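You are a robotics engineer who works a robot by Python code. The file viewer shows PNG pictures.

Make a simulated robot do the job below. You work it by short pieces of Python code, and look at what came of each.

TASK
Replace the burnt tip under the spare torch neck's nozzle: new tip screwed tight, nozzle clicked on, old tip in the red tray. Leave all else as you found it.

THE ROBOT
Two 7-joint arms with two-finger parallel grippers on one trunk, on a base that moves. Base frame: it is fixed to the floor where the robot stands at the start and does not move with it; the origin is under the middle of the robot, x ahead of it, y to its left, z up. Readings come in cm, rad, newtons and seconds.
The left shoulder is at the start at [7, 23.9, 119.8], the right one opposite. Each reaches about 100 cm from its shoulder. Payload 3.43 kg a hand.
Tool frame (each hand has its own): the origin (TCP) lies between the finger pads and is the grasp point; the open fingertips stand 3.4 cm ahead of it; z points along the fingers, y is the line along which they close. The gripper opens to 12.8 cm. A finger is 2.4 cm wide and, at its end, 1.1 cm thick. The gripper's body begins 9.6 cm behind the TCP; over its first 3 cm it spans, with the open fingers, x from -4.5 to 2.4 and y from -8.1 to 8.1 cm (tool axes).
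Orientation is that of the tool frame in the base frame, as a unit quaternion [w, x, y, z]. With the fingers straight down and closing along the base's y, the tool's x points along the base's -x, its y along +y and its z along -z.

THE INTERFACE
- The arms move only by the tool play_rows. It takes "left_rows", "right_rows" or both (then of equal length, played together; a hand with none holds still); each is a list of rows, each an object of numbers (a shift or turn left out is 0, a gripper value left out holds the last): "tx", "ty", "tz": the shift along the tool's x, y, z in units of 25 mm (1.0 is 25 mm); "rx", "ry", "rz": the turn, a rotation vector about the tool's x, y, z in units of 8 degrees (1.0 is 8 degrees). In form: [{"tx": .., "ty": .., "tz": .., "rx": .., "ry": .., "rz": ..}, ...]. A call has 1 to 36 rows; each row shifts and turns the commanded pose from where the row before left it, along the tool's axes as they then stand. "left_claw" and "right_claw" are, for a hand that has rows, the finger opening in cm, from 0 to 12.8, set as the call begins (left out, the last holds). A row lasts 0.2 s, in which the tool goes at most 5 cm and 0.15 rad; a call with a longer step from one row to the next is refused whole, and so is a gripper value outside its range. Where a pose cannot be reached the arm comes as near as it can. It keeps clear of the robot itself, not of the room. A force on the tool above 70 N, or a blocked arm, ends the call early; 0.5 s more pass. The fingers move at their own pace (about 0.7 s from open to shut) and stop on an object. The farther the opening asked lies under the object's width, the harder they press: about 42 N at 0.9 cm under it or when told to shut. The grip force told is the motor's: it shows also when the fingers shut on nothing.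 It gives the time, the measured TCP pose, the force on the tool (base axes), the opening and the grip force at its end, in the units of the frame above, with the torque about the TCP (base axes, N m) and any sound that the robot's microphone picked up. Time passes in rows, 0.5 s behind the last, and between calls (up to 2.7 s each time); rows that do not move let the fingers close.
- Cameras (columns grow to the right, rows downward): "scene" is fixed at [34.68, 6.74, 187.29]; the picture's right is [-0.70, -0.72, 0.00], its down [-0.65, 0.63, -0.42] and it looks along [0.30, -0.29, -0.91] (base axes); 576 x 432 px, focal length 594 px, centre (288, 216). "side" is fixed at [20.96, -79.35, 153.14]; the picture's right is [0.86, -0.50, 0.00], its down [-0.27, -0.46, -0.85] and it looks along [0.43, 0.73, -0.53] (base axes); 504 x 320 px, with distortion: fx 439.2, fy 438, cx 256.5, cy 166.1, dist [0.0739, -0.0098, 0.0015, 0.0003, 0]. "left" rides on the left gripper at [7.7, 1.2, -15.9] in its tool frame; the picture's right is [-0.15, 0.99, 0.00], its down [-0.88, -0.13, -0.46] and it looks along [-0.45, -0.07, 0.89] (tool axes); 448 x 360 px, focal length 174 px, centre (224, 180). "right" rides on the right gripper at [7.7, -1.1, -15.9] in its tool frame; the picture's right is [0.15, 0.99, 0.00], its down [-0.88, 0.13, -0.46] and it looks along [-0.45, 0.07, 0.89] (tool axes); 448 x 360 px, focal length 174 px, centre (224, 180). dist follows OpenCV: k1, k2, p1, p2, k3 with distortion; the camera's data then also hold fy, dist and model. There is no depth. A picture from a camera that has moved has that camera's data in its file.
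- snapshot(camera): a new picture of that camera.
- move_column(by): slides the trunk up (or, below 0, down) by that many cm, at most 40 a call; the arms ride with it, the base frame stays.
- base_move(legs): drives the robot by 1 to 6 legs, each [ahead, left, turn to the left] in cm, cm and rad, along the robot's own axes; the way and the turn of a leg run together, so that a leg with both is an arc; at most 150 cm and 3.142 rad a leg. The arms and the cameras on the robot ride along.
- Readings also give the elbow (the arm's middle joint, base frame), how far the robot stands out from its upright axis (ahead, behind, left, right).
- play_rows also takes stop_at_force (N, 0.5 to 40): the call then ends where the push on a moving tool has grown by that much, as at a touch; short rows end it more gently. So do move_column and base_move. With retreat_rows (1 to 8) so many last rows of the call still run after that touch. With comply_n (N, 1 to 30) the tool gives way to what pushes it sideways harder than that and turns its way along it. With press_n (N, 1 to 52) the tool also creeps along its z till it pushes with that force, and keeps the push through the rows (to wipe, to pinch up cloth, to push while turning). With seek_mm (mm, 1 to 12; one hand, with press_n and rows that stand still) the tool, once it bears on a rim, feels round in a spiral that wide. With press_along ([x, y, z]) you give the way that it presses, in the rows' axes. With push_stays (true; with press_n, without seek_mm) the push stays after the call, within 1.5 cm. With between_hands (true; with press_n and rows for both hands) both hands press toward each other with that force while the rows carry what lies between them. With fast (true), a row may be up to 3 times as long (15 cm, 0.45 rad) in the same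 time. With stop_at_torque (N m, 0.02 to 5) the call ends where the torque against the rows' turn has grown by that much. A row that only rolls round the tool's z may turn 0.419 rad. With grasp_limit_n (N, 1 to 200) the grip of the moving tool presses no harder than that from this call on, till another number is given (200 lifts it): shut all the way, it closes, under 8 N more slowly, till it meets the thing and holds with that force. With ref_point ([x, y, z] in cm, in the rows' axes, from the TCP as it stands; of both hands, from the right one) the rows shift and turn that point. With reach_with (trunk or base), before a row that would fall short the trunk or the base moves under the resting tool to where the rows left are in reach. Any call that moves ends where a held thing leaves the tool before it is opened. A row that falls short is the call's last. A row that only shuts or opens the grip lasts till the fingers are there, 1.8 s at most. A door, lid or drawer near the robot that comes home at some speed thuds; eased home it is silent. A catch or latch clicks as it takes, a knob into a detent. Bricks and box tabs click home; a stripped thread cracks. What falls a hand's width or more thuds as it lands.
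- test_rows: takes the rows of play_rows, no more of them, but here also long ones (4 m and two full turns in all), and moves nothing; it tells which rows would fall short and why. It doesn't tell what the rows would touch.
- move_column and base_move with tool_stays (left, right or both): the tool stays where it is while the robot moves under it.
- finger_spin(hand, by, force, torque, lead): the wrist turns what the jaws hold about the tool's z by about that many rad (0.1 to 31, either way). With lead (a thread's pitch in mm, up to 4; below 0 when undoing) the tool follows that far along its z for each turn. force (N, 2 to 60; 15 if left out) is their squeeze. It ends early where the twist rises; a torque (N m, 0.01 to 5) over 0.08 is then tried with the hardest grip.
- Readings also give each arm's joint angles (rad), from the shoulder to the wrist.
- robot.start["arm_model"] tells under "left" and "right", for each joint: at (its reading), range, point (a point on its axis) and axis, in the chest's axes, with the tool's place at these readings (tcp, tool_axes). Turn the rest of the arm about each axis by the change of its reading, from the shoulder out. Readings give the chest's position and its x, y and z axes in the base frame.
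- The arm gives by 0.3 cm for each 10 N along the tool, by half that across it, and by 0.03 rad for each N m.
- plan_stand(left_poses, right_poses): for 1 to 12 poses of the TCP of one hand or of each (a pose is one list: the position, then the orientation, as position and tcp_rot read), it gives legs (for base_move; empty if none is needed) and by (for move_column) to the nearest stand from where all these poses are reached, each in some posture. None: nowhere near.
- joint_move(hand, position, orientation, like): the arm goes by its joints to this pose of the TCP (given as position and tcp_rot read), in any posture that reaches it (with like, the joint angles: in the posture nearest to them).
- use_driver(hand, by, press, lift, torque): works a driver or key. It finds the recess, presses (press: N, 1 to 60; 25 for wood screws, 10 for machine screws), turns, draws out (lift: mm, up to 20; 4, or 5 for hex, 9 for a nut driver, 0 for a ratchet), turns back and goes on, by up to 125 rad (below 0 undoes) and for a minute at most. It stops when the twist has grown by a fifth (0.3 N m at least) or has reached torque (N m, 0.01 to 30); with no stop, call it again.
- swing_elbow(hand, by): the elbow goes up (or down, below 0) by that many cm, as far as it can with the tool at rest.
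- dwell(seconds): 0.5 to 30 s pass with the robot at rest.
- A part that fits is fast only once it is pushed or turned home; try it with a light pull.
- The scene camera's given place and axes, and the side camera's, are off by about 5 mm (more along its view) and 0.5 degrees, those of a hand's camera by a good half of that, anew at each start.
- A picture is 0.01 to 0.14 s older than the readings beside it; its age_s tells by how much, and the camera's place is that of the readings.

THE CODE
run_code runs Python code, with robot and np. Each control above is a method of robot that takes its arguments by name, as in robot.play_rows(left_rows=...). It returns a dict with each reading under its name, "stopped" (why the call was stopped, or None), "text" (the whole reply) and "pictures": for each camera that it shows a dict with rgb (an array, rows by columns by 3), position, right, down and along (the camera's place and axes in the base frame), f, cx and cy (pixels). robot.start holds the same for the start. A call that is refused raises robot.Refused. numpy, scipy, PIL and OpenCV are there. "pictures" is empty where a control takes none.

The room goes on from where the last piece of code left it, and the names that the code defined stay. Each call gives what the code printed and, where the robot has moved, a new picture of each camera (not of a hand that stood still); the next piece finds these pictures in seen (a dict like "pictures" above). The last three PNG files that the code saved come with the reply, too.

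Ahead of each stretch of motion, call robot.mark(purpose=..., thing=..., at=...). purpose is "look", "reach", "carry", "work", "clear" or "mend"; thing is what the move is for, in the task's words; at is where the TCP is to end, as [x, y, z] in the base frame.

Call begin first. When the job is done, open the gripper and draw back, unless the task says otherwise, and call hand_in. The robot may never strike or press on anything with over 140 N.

Request:
begin()

```text
The code runs in /workdir/runs/start0.
time: 0.0
left_position: [67.06, -3.72, 118.86]
left_tcp_rot: [0.0, -0.002, 1.0, 0.001]
left_wrist_force: [0.4, -0.8, 0.0]
left_moment: [-0.02, 0.03, -0.02]
left_opening: 12.8
left_grip_force: 0.0
left_joint angles: [1.799, 0.035, -1.281, 1.056, 1.628, -1.937, 1.066]
left_elbow: [48.6, 22.34, 130.33]
right_position: [37.76, -35.99, 124.32]
right_tcp_rot: [-0.001, 0.0, 1.0, 0.001]
right_wrist_force: [-1.3, 0.9, -0.6]
right_moment: [-0.02, 0.01, 0.01]
right_opening: 12.79
right_grip_force: 0.1
right_joint angles: [-0.03, 2.232, 0.49, 2.143, -0.792, 1.525, -2.407]
right_elbow: [10.76, -56.87, 147.09]
trunk travel left (down, up): [-67.8, 26.2]
robot x, y, heading: [0.41, 0.02, 0.002]
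stands out: [72.6, 29.9, 30.6, 65.9]
chest position: [0.43, -0.16, 119.83]
chest axes: [[1.0, 0.0, -0.0035], [0.0, 1.0, 0.0017], [0.0035, -0.0017, 1.0]]
at 0 s; pictures: scene, right, left, side
```

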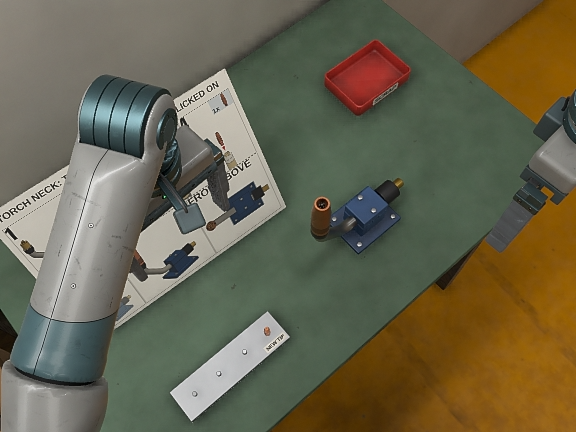

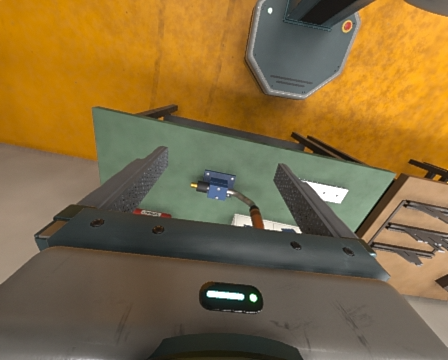

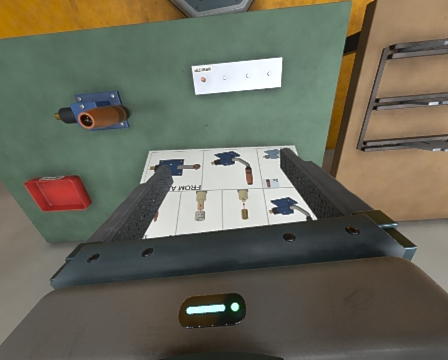

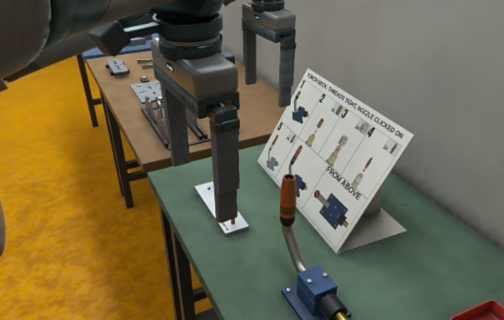

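```python
from PIL import Image
import cv2
print(robot.start.keys())
P=robot.start['pictures']
for k,v in P.items(): print(k,{a:(b if a!='rgb' else b.shape) for a,b in v.items()})
def crop(p,box,s,name):
    im=Image.fromarray(p['rgb'] if isinstance(p,dict) else p).crop(box)
    im=im.resize((im.width*s,im.height*s),Image.LANCZOS); im.save(name)
crop(P['side'],(250,60,430,260),5,'a.png')
crop(P['scene'],(0,60,300,330),4,'b.png')
crop(P['left'],(130,135,330,245),6,'c.png')
print(robot.start['arm_model'])
print([m for m in dir(robot) if not m.startswith('_')])
```

```text
dict_keys(['stopped', 'text', 'time', 'left_position', 'left_tcp_rot', 'left_wrist_force', 'left_moment', 'left_opening', 'left_grip_force', 'left_joint angles', 'left_elbow', 'right_position', 'right_tcp_rot', 'right_wrist_force', 'right_moment', 'right_opening', 'right_grip_force', 'right_joint angles', 'right_elbow', 'trunk travel left (down, up)', 'robot x, y, heading', 'stands out', 'chest position', 'chest axes', 'pictures', 'arm_model'])
scene {'position': array([ 34.68,   6.74, 187.29]), 'right': array([-0.6989, -0.7152,  0.    ]), 'down': array([-0.6485,  0.6337, -0.4217]), 'along': array([ 0.3016, -0.2947, -0.9067]), 'f': 593.5, 'cx': 288.0, 'cy': 216.0, 'age_s': 0.051, 'rgb': (432, 576, 3)}
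right {'position': array([ 30.09, -37.23, 140.21]), 'right': array([-0.1469,  0.9892,  0.0012]), 'down': array([0.8806, 0.1302, 0.4557]), 'along': array([ 0.4506,  0.0679, -0.8901]), 'f': 174.1, 'cx': 224.0, 'cy': 180.0, 'age_s': 0.028, 'rgb': (360, 448, 3)}
left {'position': array([ 59.32,  -2.66, 134.89]), 'right': array([ 0.1439,  0.9896, -0.    ]), 'down': array([ 0.8813, -0.1282,  0.4549]), 'along': array([ 0.4502, -0.0654, -0.8906]), 'f': 174.1, 'cx': 224.0, 'cy': 180.0, 'age_s': 0.025, 'rgb': (360, 448, 3)}
side {'position': array([ 20.96, -79.35, 153.14]), 'right': array([ 0.8641, -0.5033,  0.    ]), 'down': array([-0.2687, -0.4613, -0.8456]), 'along': array([ 0.4256,  0.7307, -0.5339]), 'f': 439.2, 'cx': 256.5, 'cy': 166.1, 'fy': 438.0, 'dist': array([ 0.0739, -0.0098,  0.0015,  0.0003,  0.    ]), 'model': 'radial', 'age_s': 0.048, 'rgb': (320, 504, 3)}
{'left': {'at': [1.79926, 0.03578, -1.28055, 1.05575, 1.62839, -1.93801, 1.06657], 'range': [[-1.15192, 2.96706], [-0.40143, 2.56563], [-2.56563, 2.56563], [0.03491, 2.51327], [-2.86234, 2.86234], [-2.00713, 2.00713], [-3.00197, 3.00197]], 'point': [[6.58, 16.53, 0.03], [6.58, 24.15, 0.02], [19.07, 24.61, 2.97], [48.13, 22.57, 10.8], [55.8, 15.43, 14.91], [66.12, -3.23, 23.24], [66.16, -3.24, 17.74]], 'axis': [[0.0, -1.0, 0.0017], [-0.23, 0.0016, 0.9732], [-0.9726, -0.0361, -0.2298], [0.2303, -0.2876, -0.9296], [-0.4507, 0.8151, -0.3639], [-0.8743, -0.4854, -0.0044], [-0.0064, 0.0024, 1.0]], 'slides': [False, False, False, False, False, False, False], 'tcp': [66.27, -3.29, -0.36], 'tool_axes': [[-1.0, -0.0026, -0.0064], [-0.0026, 1.0, -0.0025], [0.0064, -0.0024, -1.0]]}, 'right': {'at': [-0.03037, 2.2321, 0.49009, 2.14326, -0.79255, 1.52612, -2.40629], 'range': [[-1.15192, 2.96706], [-0.40143, 2.56563], [-2.56563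, 2.56563], [0.03491, 2.51327], [-2.86234, 2.86234], [-2.00713, 2.00713], [-3.00197, 3.00197]], 'point': [[6.57, -16.13, 0.09], [6.57, -23.74, 0.1], [6.79, -33.87, 8.01], [10.19, -56.56, 27.59], [19.79, -50.99, 29.45], [36.75, -35.65, 28.5], [36.78, -35.66, 23.0]], 'axis': [[0.0, -1.0, 0.0017], [-0.9996, 0.0001, 0.0268], [0.0164, -0.7882, 0.6152], [-0.4519, 0.543, 0.7077], [0.7408, 0.6704, -0.0413], [-0.6711, 0.7413, -0.0053], [0.006, -0.0018, -1.0]], 'slides': [False, False, False, False, False, False, False], 'tcp': [36.89, -35.69, 4.9], 'tool_axes': [[-1.0, -0.0004, -0.006], [-0.0004, 1.0, -0.0018], [0.006, -0.0018, -1.0]]}}
['Refused', 'start']
at 0 s; pictures: a.png, b.png, c.png
```

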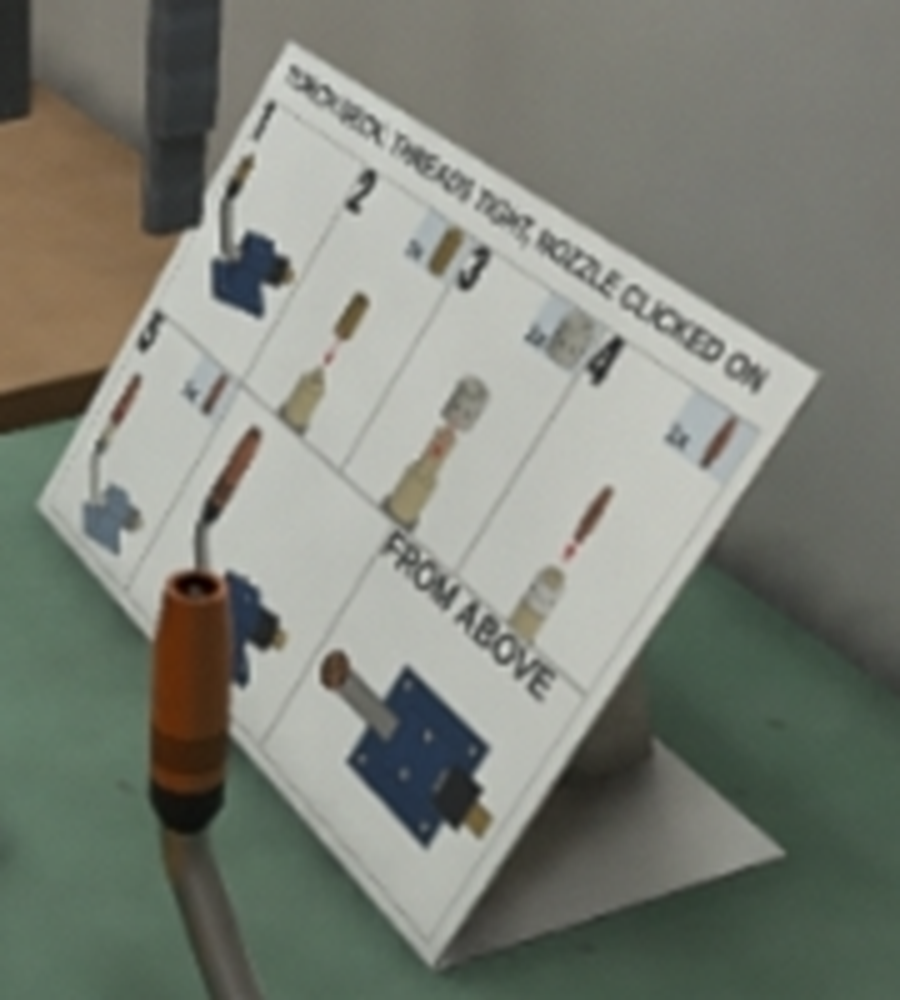

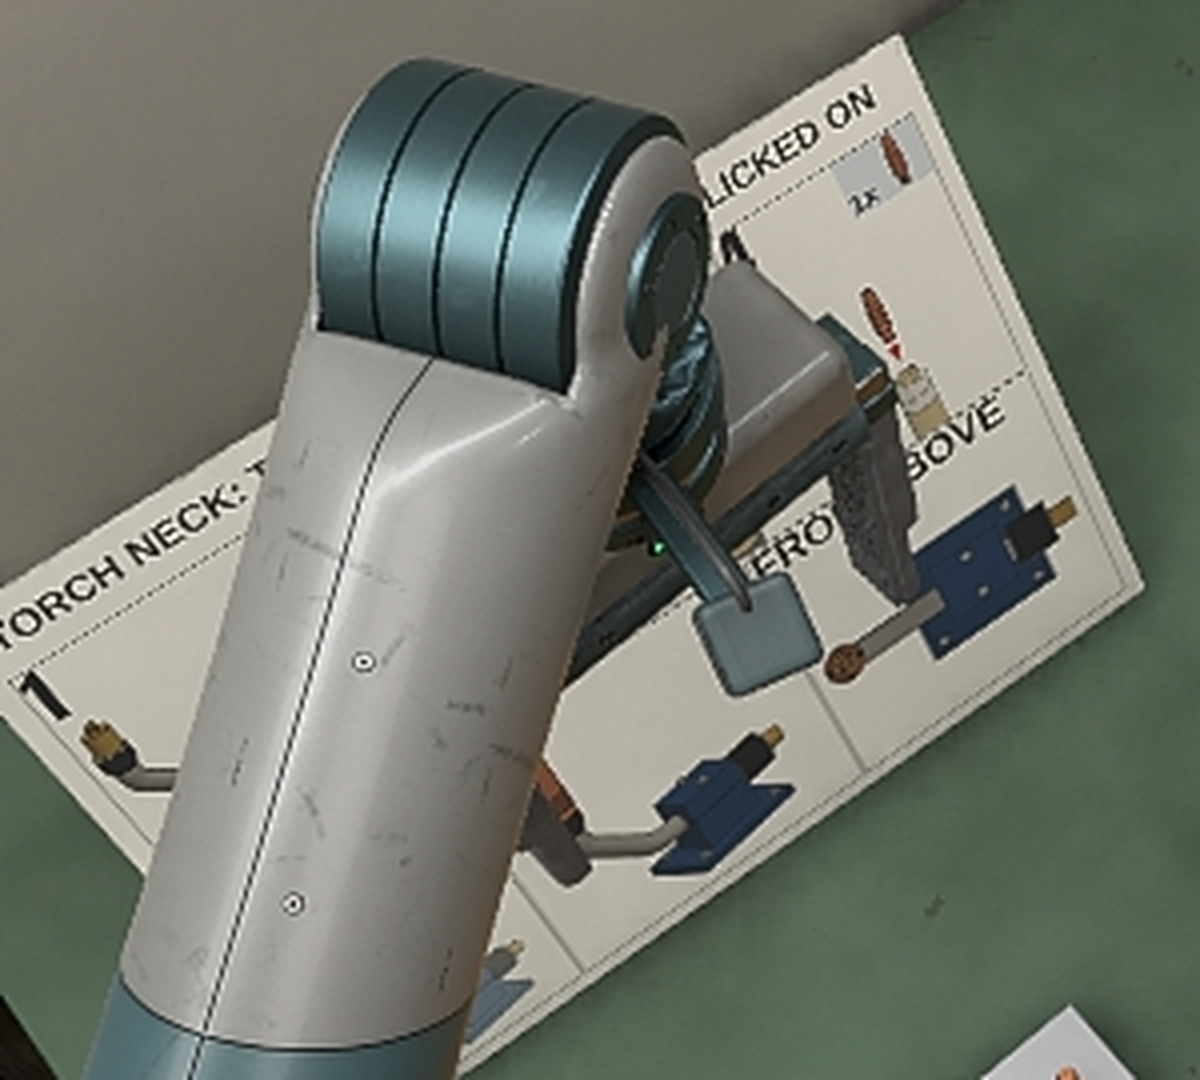

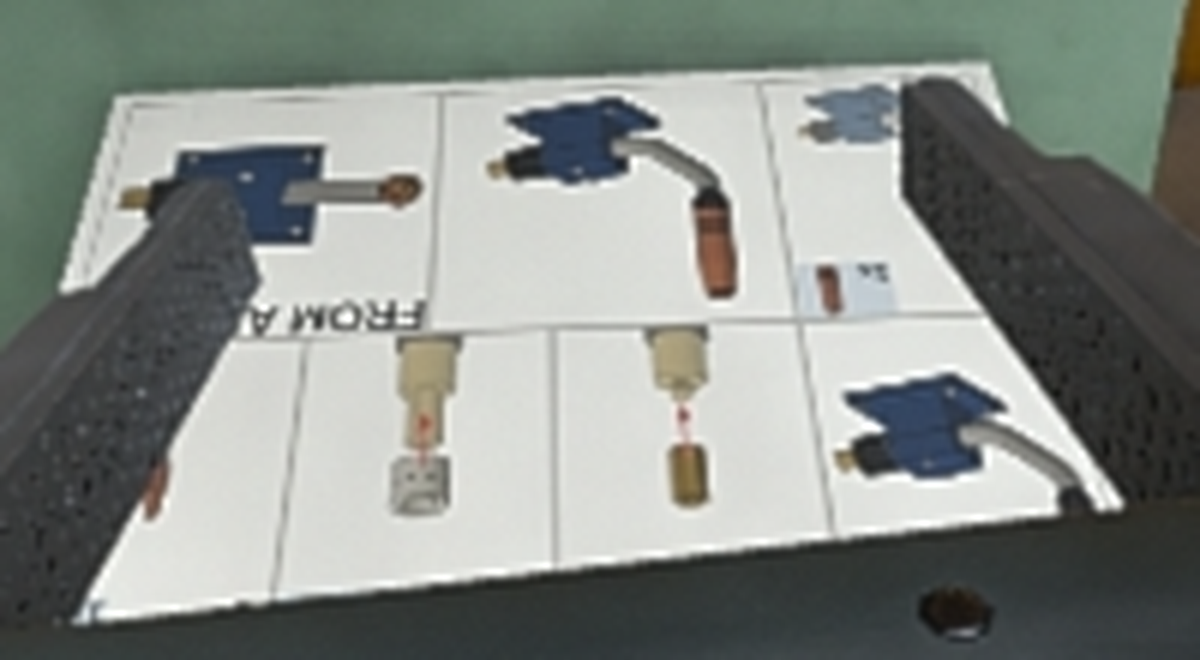

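```python
def snap(cam,n=1):
    ims=[]
    for i in range(n):
        r=robot.snapshot(camera=cam); p=r['pictures'][cam]; ims.append(p['rgb'].astype(float))
    p=dict(p); p['rgb']=np.clip(np.mean(ims,0)+.5,0,255).astype(np.uint8); p['r']=r
    return p
S0={c:snap(c,4) for c in ['scene','side','left','right']}
print(S0['scene']['r']['text'])
def gcrop(p,box,s,name=None,step=10,gam=1.0):
    from PIL import ImageDraw
    a=p['rgb'] if isinstance(p,dict) else p
    if gam!=1: a=(255*(a/255.)**gam).astype(np.uint8)
    im=Image.fromarray(a).crop(box)
    im=im.resize((im.width*s,im.height*s),Image.BICUBIC)
    d=ImageDraw.Draw(im)
    for x in range(-(-box[0]//step)*step,box[2],step):
        X=(x-box[0])*s; d.line([(X,0),(X,8)],fill=(255,255,0)); d.text((X+2,8),str(x),fill=(255,255,0))
    for y in range(-(-box[1]//step)*step,box[3],step):
        Y=(y-box[1])*s; d.line([(0,Y),(8,Y)],fill=(255,255,0)); d.text((10,Y-4),str(y),fill=(255,255,0))
    if name: im.save(name)
    return im
def hcat(ims,name):
    W=sum(i.width for i in ims);H=max(i.height for i in ims)
    o=Image.new('RGB',(W,H));x=0
    for i in ims:o.paste(i,(x,0));x+=i.width
    o.save(name)
gcrop(S0['scene'],(295,165,415,265),10,'a.png')
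hcat([gcrop(S0['side'],(265,165,325,285),8),gcrop(S0['side'],(190,170,260,240),8)],'b.png')
gcrop(S0['scene'],(160,300,300,430),8,'c.png')
```

```text
taken
at 0 s; pictures: a.png, b.png, c.png
```

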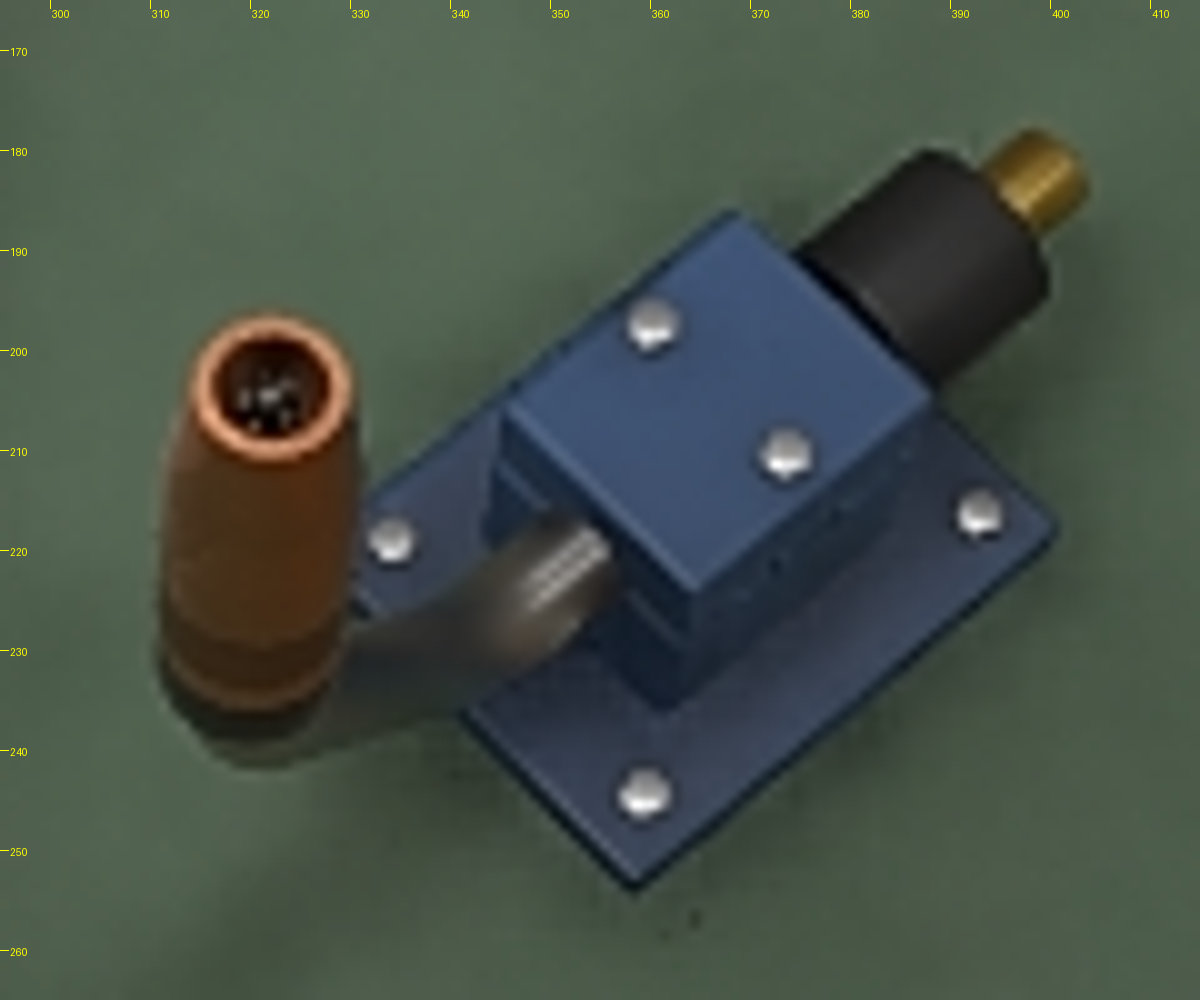

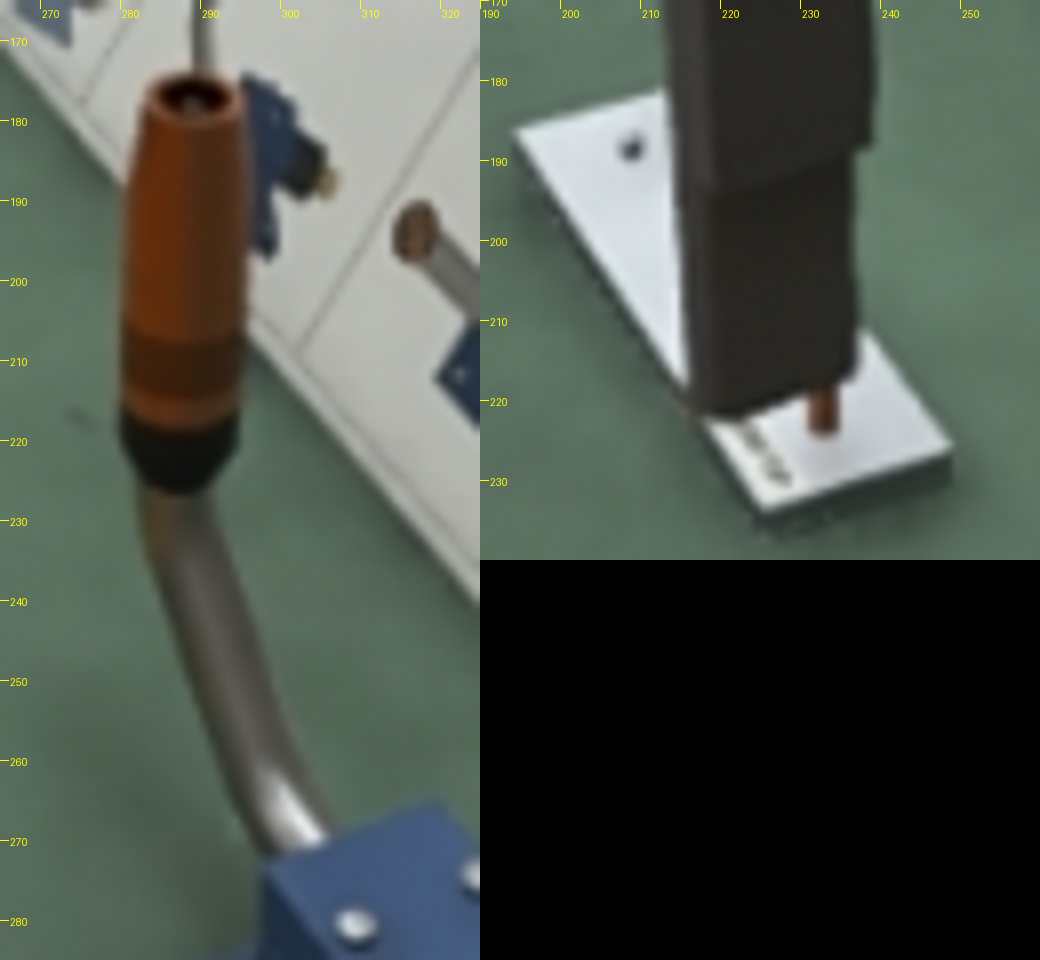

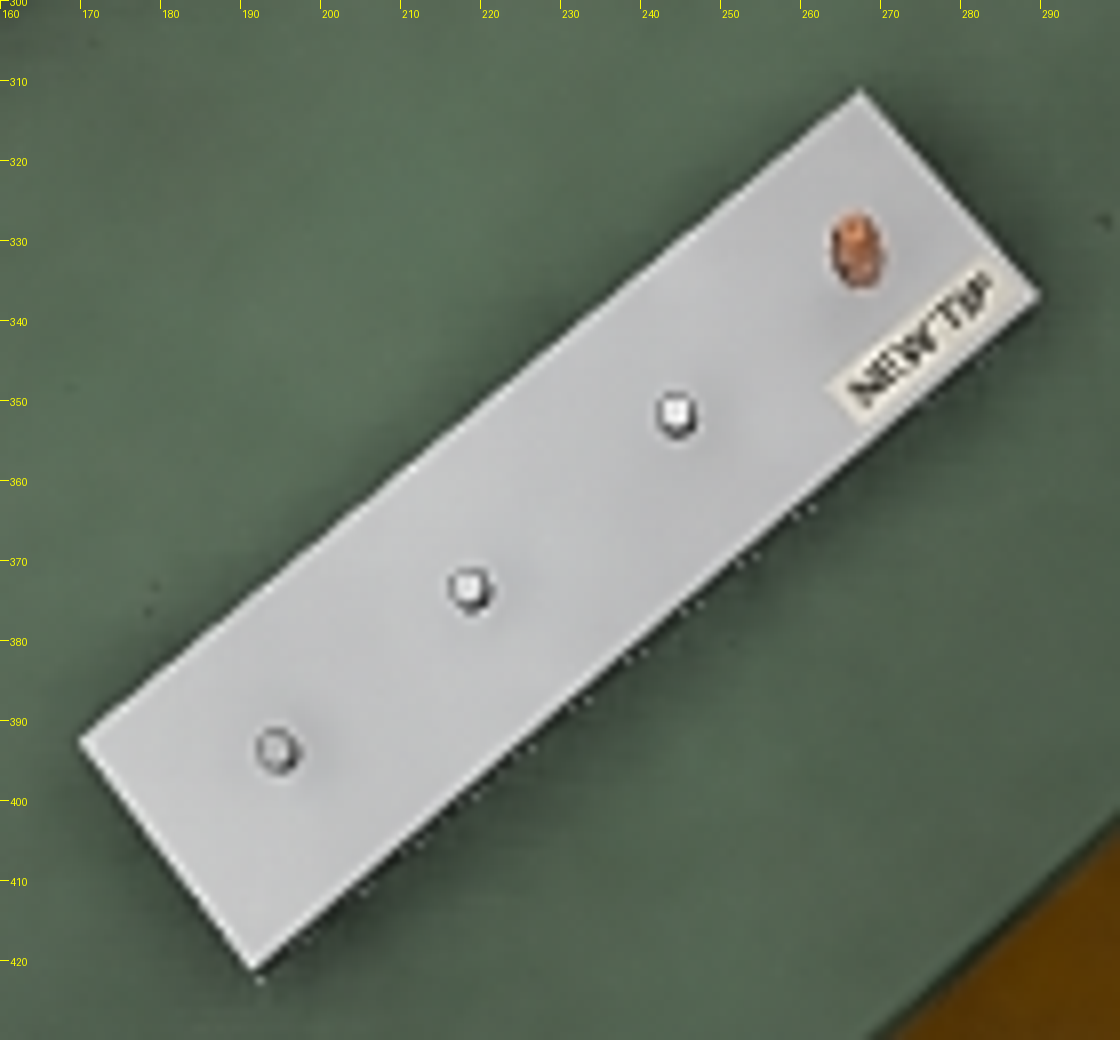

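```python
hcat([gcrop(S0['left'],(50,85,135,140),9),gcrop(S0['left'],(185,50,290,100),8)],'a.png')
hcat([gcrop(S0['right'],(185,165,275,235),9),gcrop(S0['right'],(295,170,355,210),10)],'b.png')
gcrop(S0['side'],(270,255,360,320),12,'c.png')
```

```text
at 0 s; pictures: a.png, b.png, c.png
```

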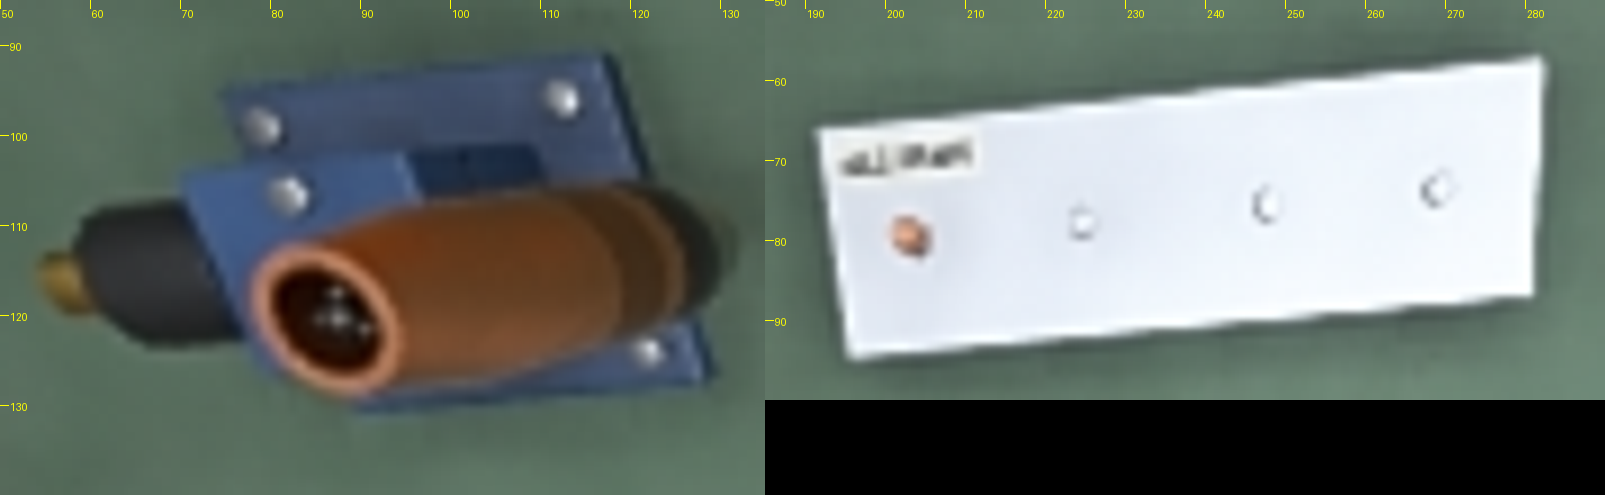

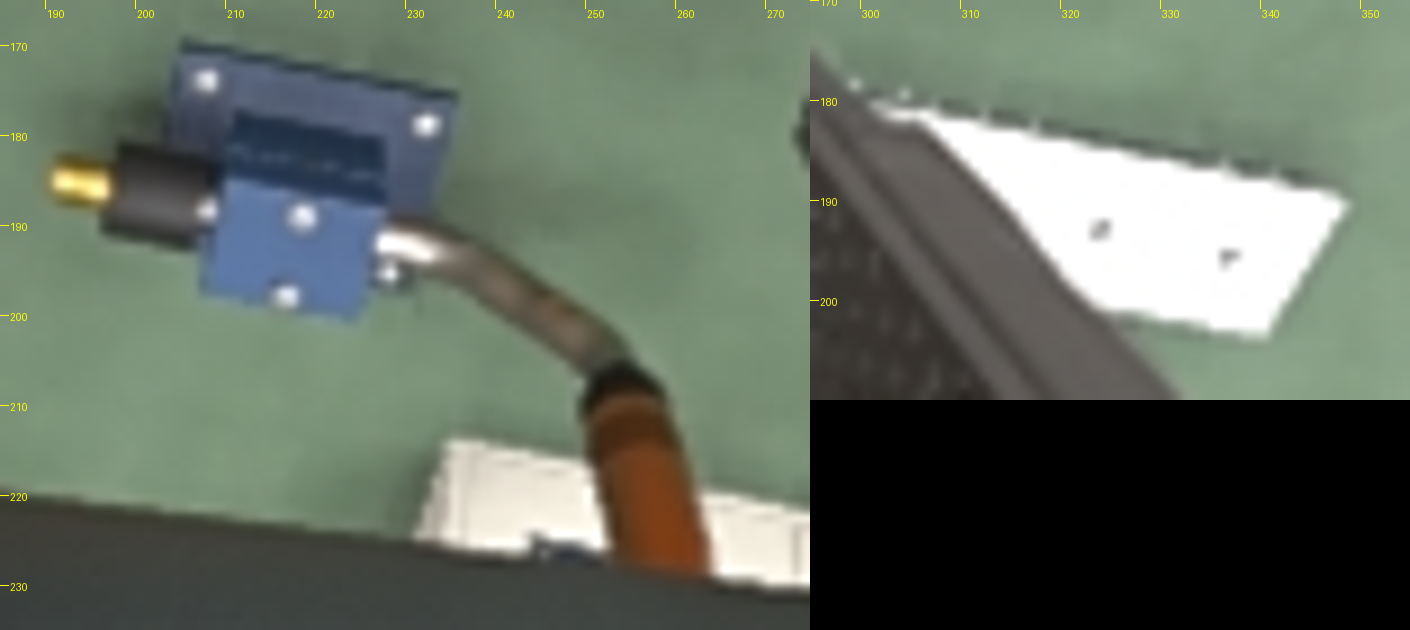

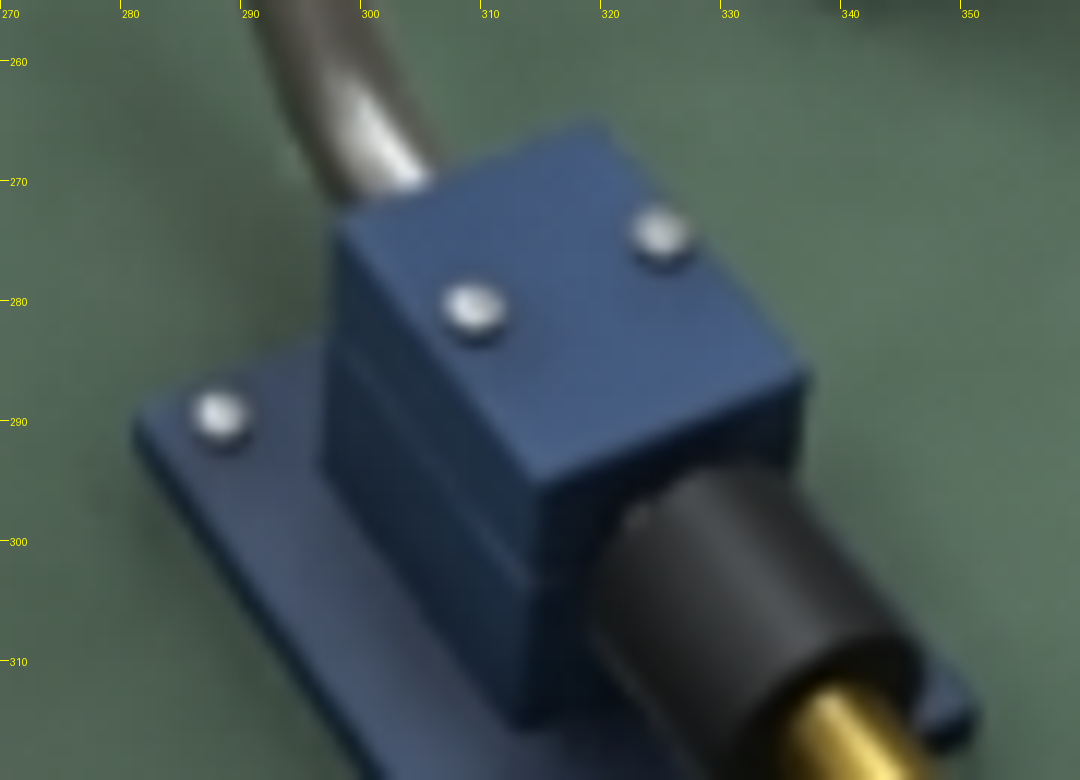

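```python
from scipy.spatial.transform import Rotation as Rot
from scipy.optimize import least_squares
np.set_printoptions(precision=3,suppress=True,linewidth=150)
def camR(p):
    M=np.array([p['right'],p['down'],p['along']]).T
    U,_,V=np.linalg.svd(M); return U@V
CORR={c:np.zeros(6) for c in ['scene','side','left','right']}
def campose(p,c=None):
    R=camR(p);t=np.array(p['position'],float)
    if c is None: c=CORR[p['cam']]
    return R@Rot.from_rotvec(c[3:]).as_matrix(), t+R@c[:3]
def proj(p,X,c=None):
    R,t=campose(p,c); q=(np.atleast_2d(X)-t)@R
    x=q[:,0]/q[:,2];y=q[:,1]/q[:,2]
    if 'dist' in p:
        k1,k2,p1,p2,k3=p['dist'];r2=x*x+y*y;f=1+k1*r2+k2*r2*r2+k3*r2**3
        x,y=x*f+2*p1*x*y+p2*(r2+2*x*x),y*f+p1*(r2+2*y*y)+2*p2*x*y
    o=np.c_[p['f']*x+p['cx'],p.get('fy',p['f'])*y+p['cy']]
    return o[0] if np.ndim(X)==1 else o
def ray(p,uv,c=None):
    R,t=campose(p,c)
    x=(uv[0]-p['cx'])/p['f'];y=(uv[1]-p['cy'])/p.get('fy',p['f'])
    if 'dist' in p:
        x,y=cv2.undistortPoints(np.array([[[x,y]]],float),np.eye(3),np.array(p['dist']))[0,0]
    d=R@np.array([x,y,1]);return t,d/np.linalg.norm(d)
def onz(p,uv,z):
    t,d=ray(p,uv);return t+d*(z-t[2])/d[2]
def tri(obs):
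    A=np.zeros((3,3));b=np.zeros(3)
    for p,uv in obs:
        t,d=ray(p,uv);M=np.eye(3)-np.outer(d,d);A+=M;b+=M@t
    X=np.linalg.solve(A,b);return X,[np.round(proj(p,X)-uv,1) for p,uv in obs]
for c in S0:S0[c]['cam']=c
_snap=snap
def snap(cam,n=1):
    ims=[]
    for i in range(n):
        r=robot.snapshot(camera=cam); p=r['pictures'][cam]; ims.append(p['rgb'].astype(float))
    p=dict(p); p['rgb']=np.clip(np.mean(ims,0)+.5,0,255).astype(np.uint8); p['cam']=cam
    return p
sc,sd,L,Rr=S0['scene'],S0['side'],S0['left'],S0['right']
OBS={
'noztop':[(sc,(322.2,203.6)),(sd,(289.0,177.2)),(L,(86.4,120.4))],
's_top_near':[(sc,(373.6,210.2)),(sd,(309.5,280.6)),(L,(81.9,106.6)),(Rr,(218.6,189.0))],
's_top_far':[(sc,(360.3,197.2)),(sd,(325.1,274.5)),(Rr,(216.8,197.9))],
's_nl':[(sc,(359.5,244.2)),(sd,(288.3,289.5)),(L,(112.3,95.9)),(Rr,(232.4,178.8))],
's_nr':[(sc,(393.0,216.2)),(L,(79.1,98.9)),(Rr,(207.9,173.9))],
's_fl':[(sc,(334.2,218.9)),(L,(122.0,124.0)),(Rr,(228.2,195.4))],
'rack_nr':[(sc,(290.2,337.0)),(sd,(225.4,233.9)),(L,(191.2,66.0))],
'rack_fr':[(sc,(267.6,311.0)),(sd,(249.3,225.7)),(L,(195.5,94.9))],
'rack_nl':[(sc,(191.5,421.5)),(sd,(193.9,186.3)),(L,(282.5,57.0)),(Rr,(349.2,190.0))],
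'rack_fl':[(sc,(169.7,392.6)),(L,(281.0,86.9)),(Rr,(340.8,203.8))],
'peg3':[(sc,(194.5,393.6)),(sd,(208.9,187.7)),(L,(269.2,73.5)),(Rr,(337.0,196.0))],
'peg2':[(sc,(218.6,373.3)),(L,(247.9,75.5)),(Rr,(324.1,193.1))],
'peg1':[(sc,(244.5,351.3)),(L,(224.6,77.6))],
'newtop':[(sc,(266.8,328.5)),(L,(202.6,79.2))],
}
for k,o in OBS.items(): print(k,*tri(o))
def bundle(OBS,sig=0.35,extra=None):
    names=list(OBS);cams=list(CORR)
    x0=np.r_[np.concatenate([CORR[c] for c in cams]),np.concatenate([tri(OBS[n])[0] for n in names])]
    def f(x):
        r=[]
        C={c:x[6*i:6*i+6] for i,c in enumerate(cams)}
        for c in cams:
            s=1 if c in('scene','side') else .55
            r+=list(C[c][:3]/(np.array([.3,.3,.5])*s))+list(C[c][3:]/(np.radians(.35)*s))
        PT={}
        for i,n in enumerate(names):
            X=x[24+3*i:27+3*i];PT[n]=X
            for p,uv in OBS[n]: r+=list((proj(p,X,C[p['cam']])-uv)/sig)
        if extra: r+=list(extra(C,PT))
        return np.array(r)
    s=least_squares(f,x0,loss='soft_l1',f_scale=2)
    cov=np.linalg.inv(s.jac.T@s.jac);sd_=np.sqrt(np.diag(cov))
    for i,c in enumerate(cams): CORR[c]=s.x[6*i:6*i+6];print(c,CORR[c][:3],np.degrees(CORR[c][3:]))
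    PT={}
    for i,n in enumerate(names):
        PT[n]=s.x[24+3*i:27+3*i];print(n,PT[n],sd_[24+3*i:27+3*i],[list(np.round(proj(p,PT[n])-uv,1)) for p,uv in OBS[n]].__repr__().replace('np.float64',''))
    return PT
PT=bundle(OBS)
```

```text
noztop [ 59.829 -23.967 107.708] [array([-4.9, -2.4]), array([-1.6,  2. ]), array([-4. , -2.3])]
s_top_near [ 57.365 -35.127  92.652] [array([-6. , -1.7]), array([-2.2,  1. ]), array([-3.1, -1.8]), array([-0.9, -0.7])]
s_top_far [ 60.247 -35.487  93.39 ] [array([-2.8, -2.3]), array([-3.5, -0.5]), array([-1.5, -0.8])]
s_nl [ 55.926 -30.713  86.96 ] [array([-6.1, -1.9]), array([-2.2,  0.8]), array([-2.7, -1.7]), array([-0.8, -0.8])]
s_nr [ 55.227 -39.222  86.879] [array([-5.8, -0.8]), array([-2.9, -2.4]), array([-0.9, -1.1])]
s_fl [ 62.504 -30.988  87.086] [array([-5.7, -1.3]), array([-2.7, -2.1]), array([-0.4, -1. ])]
rack_nr [52.62  -9.942 86.624] [array([-5.7, -2.7]), array([-2.4,  1.5]), array([-2.4, -1.9])]
rack_fr [ 58.654 -10.29   86.73 ] [array([-5.8, -2.8]), array([-2.2,  1.4]), array([-2.4, -1.8])]
rack_nl [54.021 10.952 87.121] [array([-6.3, -4.2]), array([-1.8, -0.1]), array([-2.2, -1.8]), array([-0., -1.])]
rack_fl [59.764 10.574 87.445] [array([-5.8, -3.6]), array([-1.9, -2.7]), array([ 0.6, -1. ])]
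peg3 [56.881  7.749 87.452] [array([-5.9, -4. ]), array([-1.8,  0.4]), array([-2.4, -1.3]), array([ 0.5, -0.8])]
peg2 [56.417  2.881 87.16 ] [array([-5.5, -2.5]), array([-2.3, -2. ]), array([ 0.6, -1.2])]
peg1 [56.076 -2.708 83.905] [array([-3.7,  1.5]), array([-2.6, -0.8])]
newtop [55.854 -8.102 85.18 ] [array([-2.8,  1.9]), array([-2.4, -0.1])]
scene [-0.174 -0.12   0.249] [ 0.11  -0.773  0.393]
side [-0.084 -0.009  0.013] [-0.025 -0.125  0.061]
left [ 0.008 -0.037  0.117] [-0.002 -0.029  0.065]
right [-0.025 -0.005 -0.212] [ 0.023  0.018 -0.177]
noztop [ 60.211 -23.448 107.684] [0.176 0.161 0.259] [[(0.0), (-0.1)], [(-0.0), (-0.0)], [(0.1), (-0.0)]]
s_top_near [ 57.783 -34.782  92.311] [0.198 0.177 0.33 ] [[(0.0), (0.0)], [(0.0), (0.0)], [(-0.0), (0.0)], [(0.1), (0.1)]]
s_top_far [ 61.181 -34.993  92.312] [0.212 0.18  0.338] [[(-0.0), (0.1)], [(0.0), (-0.1)], [(-0.2), (0.0)]]
s_nl [ 56.35  -30.357  86.557] [0.2   0.177 0.364] [[(0.0), (0.1)], [(0.1), (-0.0)], [(0.0), (-0.1)], [(-0.1), (0.1)]]
s_nr [ 55.795 -38.949  86.514] [0.21  0.21  0.408] [[(0.0), (0.1)], [(-0.0), (0.0)], [(-0.1), (0.1)]]
s_fl [ 63.123 -30.718  86.635] [0.223 0.196 0.407] [[(-0.1), (0.0)], [(-0.1), (-0.0)], [(-0.0), (-0.1)]]
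rack_nr [53.081 -9.433 86.428] [0.191 0.179 0.385] [[(0.1), (-0.1)], [(-0.1), (0.0)], [(0.2), (0.0)]]
rack_fr [59.123 -9.79  86.514] [0.203 0.18  0.391] [[(-0.1), (-0.2)], [(-0.1), (0.1)], [(-0.0), (-0.1)]]
rack_nl [54.416 11.586 86.601] [0.2   0.244 0.429] [[(-0.0), (0.0)], [(0.1), (-0.2)], [(0.1), (-0.1)], [(-0.3), (-0.2)]]
rack_fl [60.391 11.209 86.756] [0.217 0.246 0.451] [[(-0.2), (-0.2)], [(0.0), (-0.3)], [(-0.2), (-0.1)]]
peg3 [57.292  8.38  86.972] [0.205 0.23  0.426] [[(0.1), (0.0)], [(0.1), (0.1)], [(-0.0), (0.2)], [(0.5), (0.0)]]
peg2 [56.993  3.396 86.732] [0.203 0.211 0.436] [[(0.2), (0.2)], [(-0.1), (0.4)], [(0.3), (0.1)]]
peg1 [56.572 -2.1   87.33 ] [0.201 0.193 0.517] [[(0.0), (-0.0)], [(0.0), (0.0)]]
newtop [56.284 -7.112 89.514] [0.195 0.183 0.494] [[(-0.1), (0.1)], [(-0.2), (0.0)]]
at 0 s; pictures: none, as the robot has not moved
```

```python
hcat([gcrop(L,(120,150,190,230),10,gam=.6),gcrop(L,(270,135,340,215),10,gam=.6)],'a.png')
hcat([gcrop(Rr,(110,135,180,215),10,gam=.6),gcrop(Rr,(262,150,332,230),10,gam=.6)],'b.png')
gcrop(sc,(315,30,420,125),9,'c.png')
print('card TR',tri([(sc,(225.2,68.6)),(sd,(414,134.6))]))
print('card BR',tri([(sc,(286,206.8)),(sd,(337,253.8)),(L,(149,150.8))]))
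print('card BL',tri([(sd,(257.5,161)),(L,(295,145.5))]))
print('tray',onz(sc,(367,78),87))
for z in (107.7,105,103,101,100,99,98.5,98,97):
    X=np.array([60.21,-23.45,z]);print(z,proj(sd,X),proj(sc,X),proj(L,X),proj(Rr,X))
```

```text
card TR (array([ 86.444, -28.1  , 111.701]), [array([0.1, 0.2]), array([ 0.2, -0.1])])
card BR (array([ 71.594, -26.541,  85.559]), [array([ 0.4, -0.2]), array([-0.1, -0. ]), array([0.2, 0.1])])
card BL (array([76.158, 15.577, 85.529]), [array([-0.,  0.]), array([-0.,  0.])])
tray [ 80.566 -58.816  87.   ]
107.7 [288.987 177.122] [322.248 203.474] [ 86.354 120.367] [260.445 234.049]
105 [288.46  188.956] [321.594 211.275] [ 98.059 117.874] [258.542 226.582]
103 [288.084 197.467] [321.131 216.787] [105.521 116.285] [257.256 221.534]
101 [287.719 205.771] [320.686 222.089] [112.149 114.874] [256.063 216.848]
100 [287.541 209.849] [320.47  224.664] [115.192 114.226] [255.498 214.629]
99 [287.365 213.877] [320.258 227.191] [118.074 113.612] [254.952 212.487]
98.5 [287.278 215.874] [320.154 228.437] [119.459 113.317] [254.686 211.444]
98 [287.191 217.859] [320.05  229.671] [120.808 113.03 ] [254.425 210.418]
97 [287.02  221.794] [319.846 232.105] [123.403 112.477] [253.915 208.418]
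at 0 s; pictures: a.png, b.png, c.png
```

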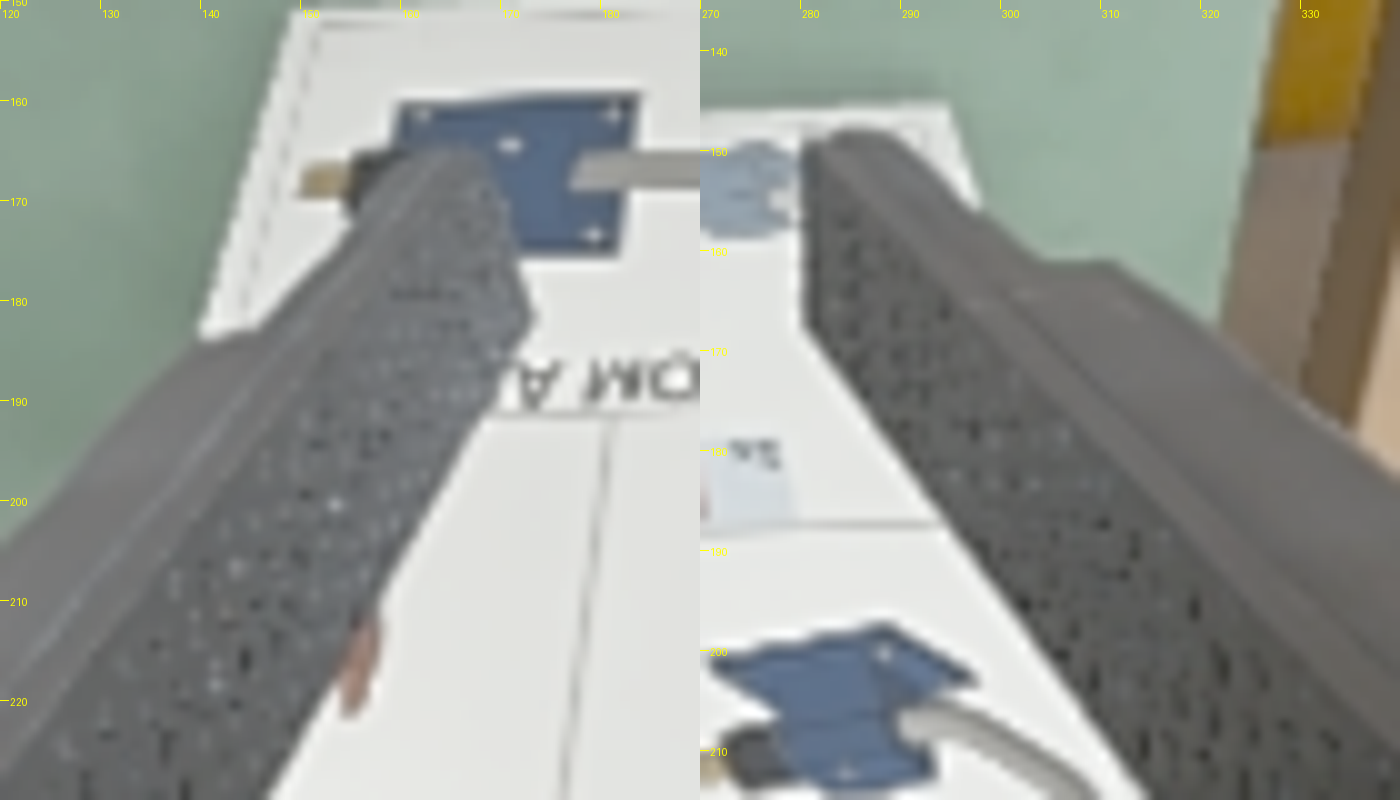

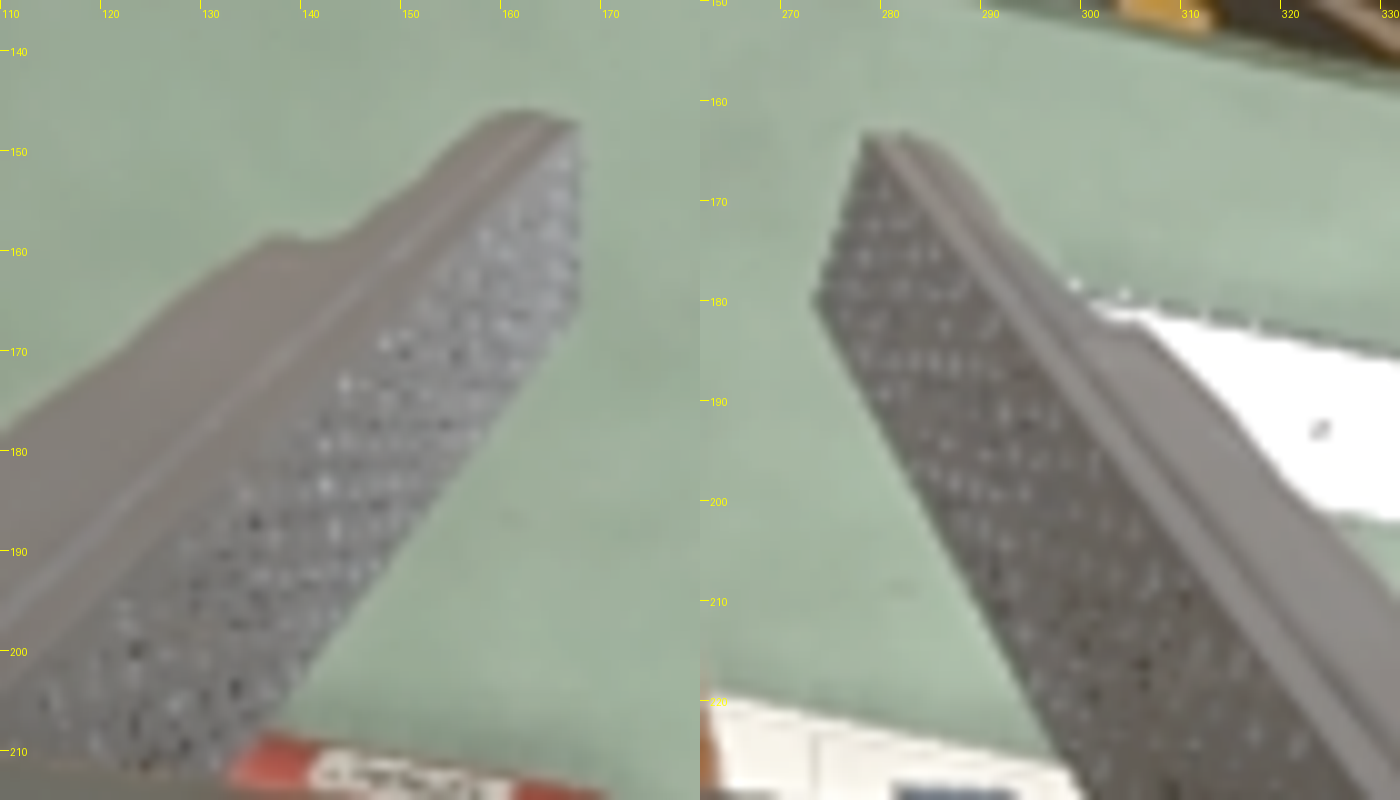

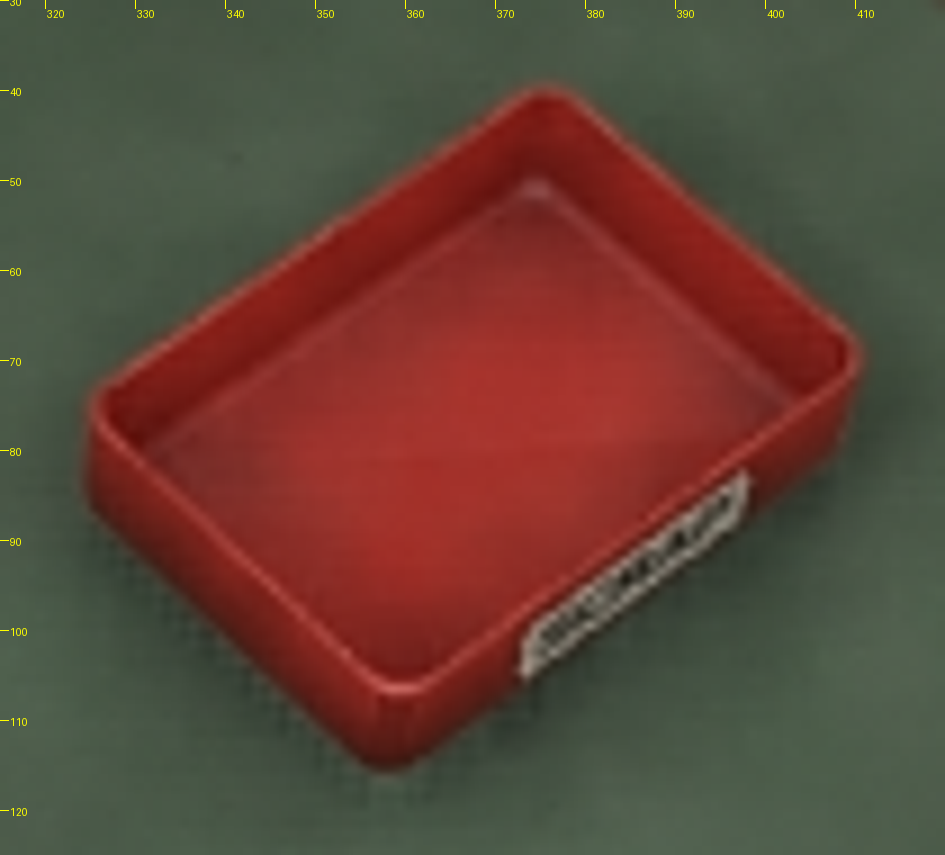

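```python
def q2R(q): return Rot.from_quat([q[1],q[2],q[3],q[0]]).as_matrix()
def R2q(R):
    q=Rot.from_matrix(R).as_quat();return [q[3],q[0],q[1],q[2]]
ST=dict(robot.start)
def pose(h,r=None):
    r=r or ST; return np.array(r[h+'_position'],float),q2R(r[h+'_tcp_rot'])
print(ST['left_position'],ST['left_tcp_rot'])
for h,p in (('left',L),('right',Rr)):
    t,R=pose(h)
    print(h,'cam in tool',R.T@(p['position']-t),'\n',R.T@camR(p), p['position'])
    for y in(-6.4,6.4):
        for x in(1.2,-1.2): print(x,y,proj(p,t+R@[x,y,3.4]),proj(p,t+R@[x,y,3.4],np.zeros(6)))
RD=np.diag([-1.,1,-1])
def Rz(a): return Rot.from_euler('z',a,degrees=True).as_matrix()
def rows_from(poses,t,R):
    rows=[]
    for t2,R2 in poses:
        d=R.T@(t2-t)/2.5; w=np.degrees(Rot.from_matrix(R.T@R2).as_rotvec())/8
        rows.append(dict(tx=float(d[0]),ty=float(d[1]),tz=float(d[2]),rx=float(w[0]),ry=float(w[1]),rz=float(w[2])));t,R=t2,R2
    return rows
def test(h,poses):
    r=robot.test_rows(**{h+'_rows':rows_from([(np.array(a,float),b) for a,b in poses],*pose(h))});print(r['text'])
for yaw in (0,-30):
    R=Rz(yaw)@RD
    test('left',[([60.2,-23.45,114],R),([60.2,-23.45,103],R),([60.2,-23.45,116],R),([48,22,116],R)])
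```

```text
[67.06, -3.72, 118.86] [0.0, -0.002, 1.0, 0.001]
left cam in tool [  7.736   1.123 -16.028] 
 [[-0.148 -0.881 -0.45 ]
 [ 0.989 -0.131 -0.069]
 [ 0.002 -0.455  0.89 ]] [ 59.32  -2.66 134.89]
1.2 -6.4 [169.725 162.638] [170.019 162.367]
-1.2 -6.4 [175.29  180.438] [175.517 180.091]
1.2 6.4 [278.83  146.975] [278.512 146.919]
-1.2 6.4 [278.978 166.347] [278.652 166.186]
right cam in tool [  7.702  -1.208 -15.877] 
 [[ 0.147 -0.88  -0.452]
 [ 0.989  0.131  0.066]
 [ 0.001 -0.457  0.889]] [ 30.09 -37.23 140.21]
1.2 -6.4 [171.313 147.016] [170.48  146.711]
-1.2 -6.4 [171.056 166.182] [170.323 166.094]
1.2 6.4 [279.376 162.74 ] [279.744 162.272]
-1.2 6.4 [273.773 180.382] [274.12  180.118]
every row is in reach
every row is in reach
at 0 s; pictures: scene, side
```

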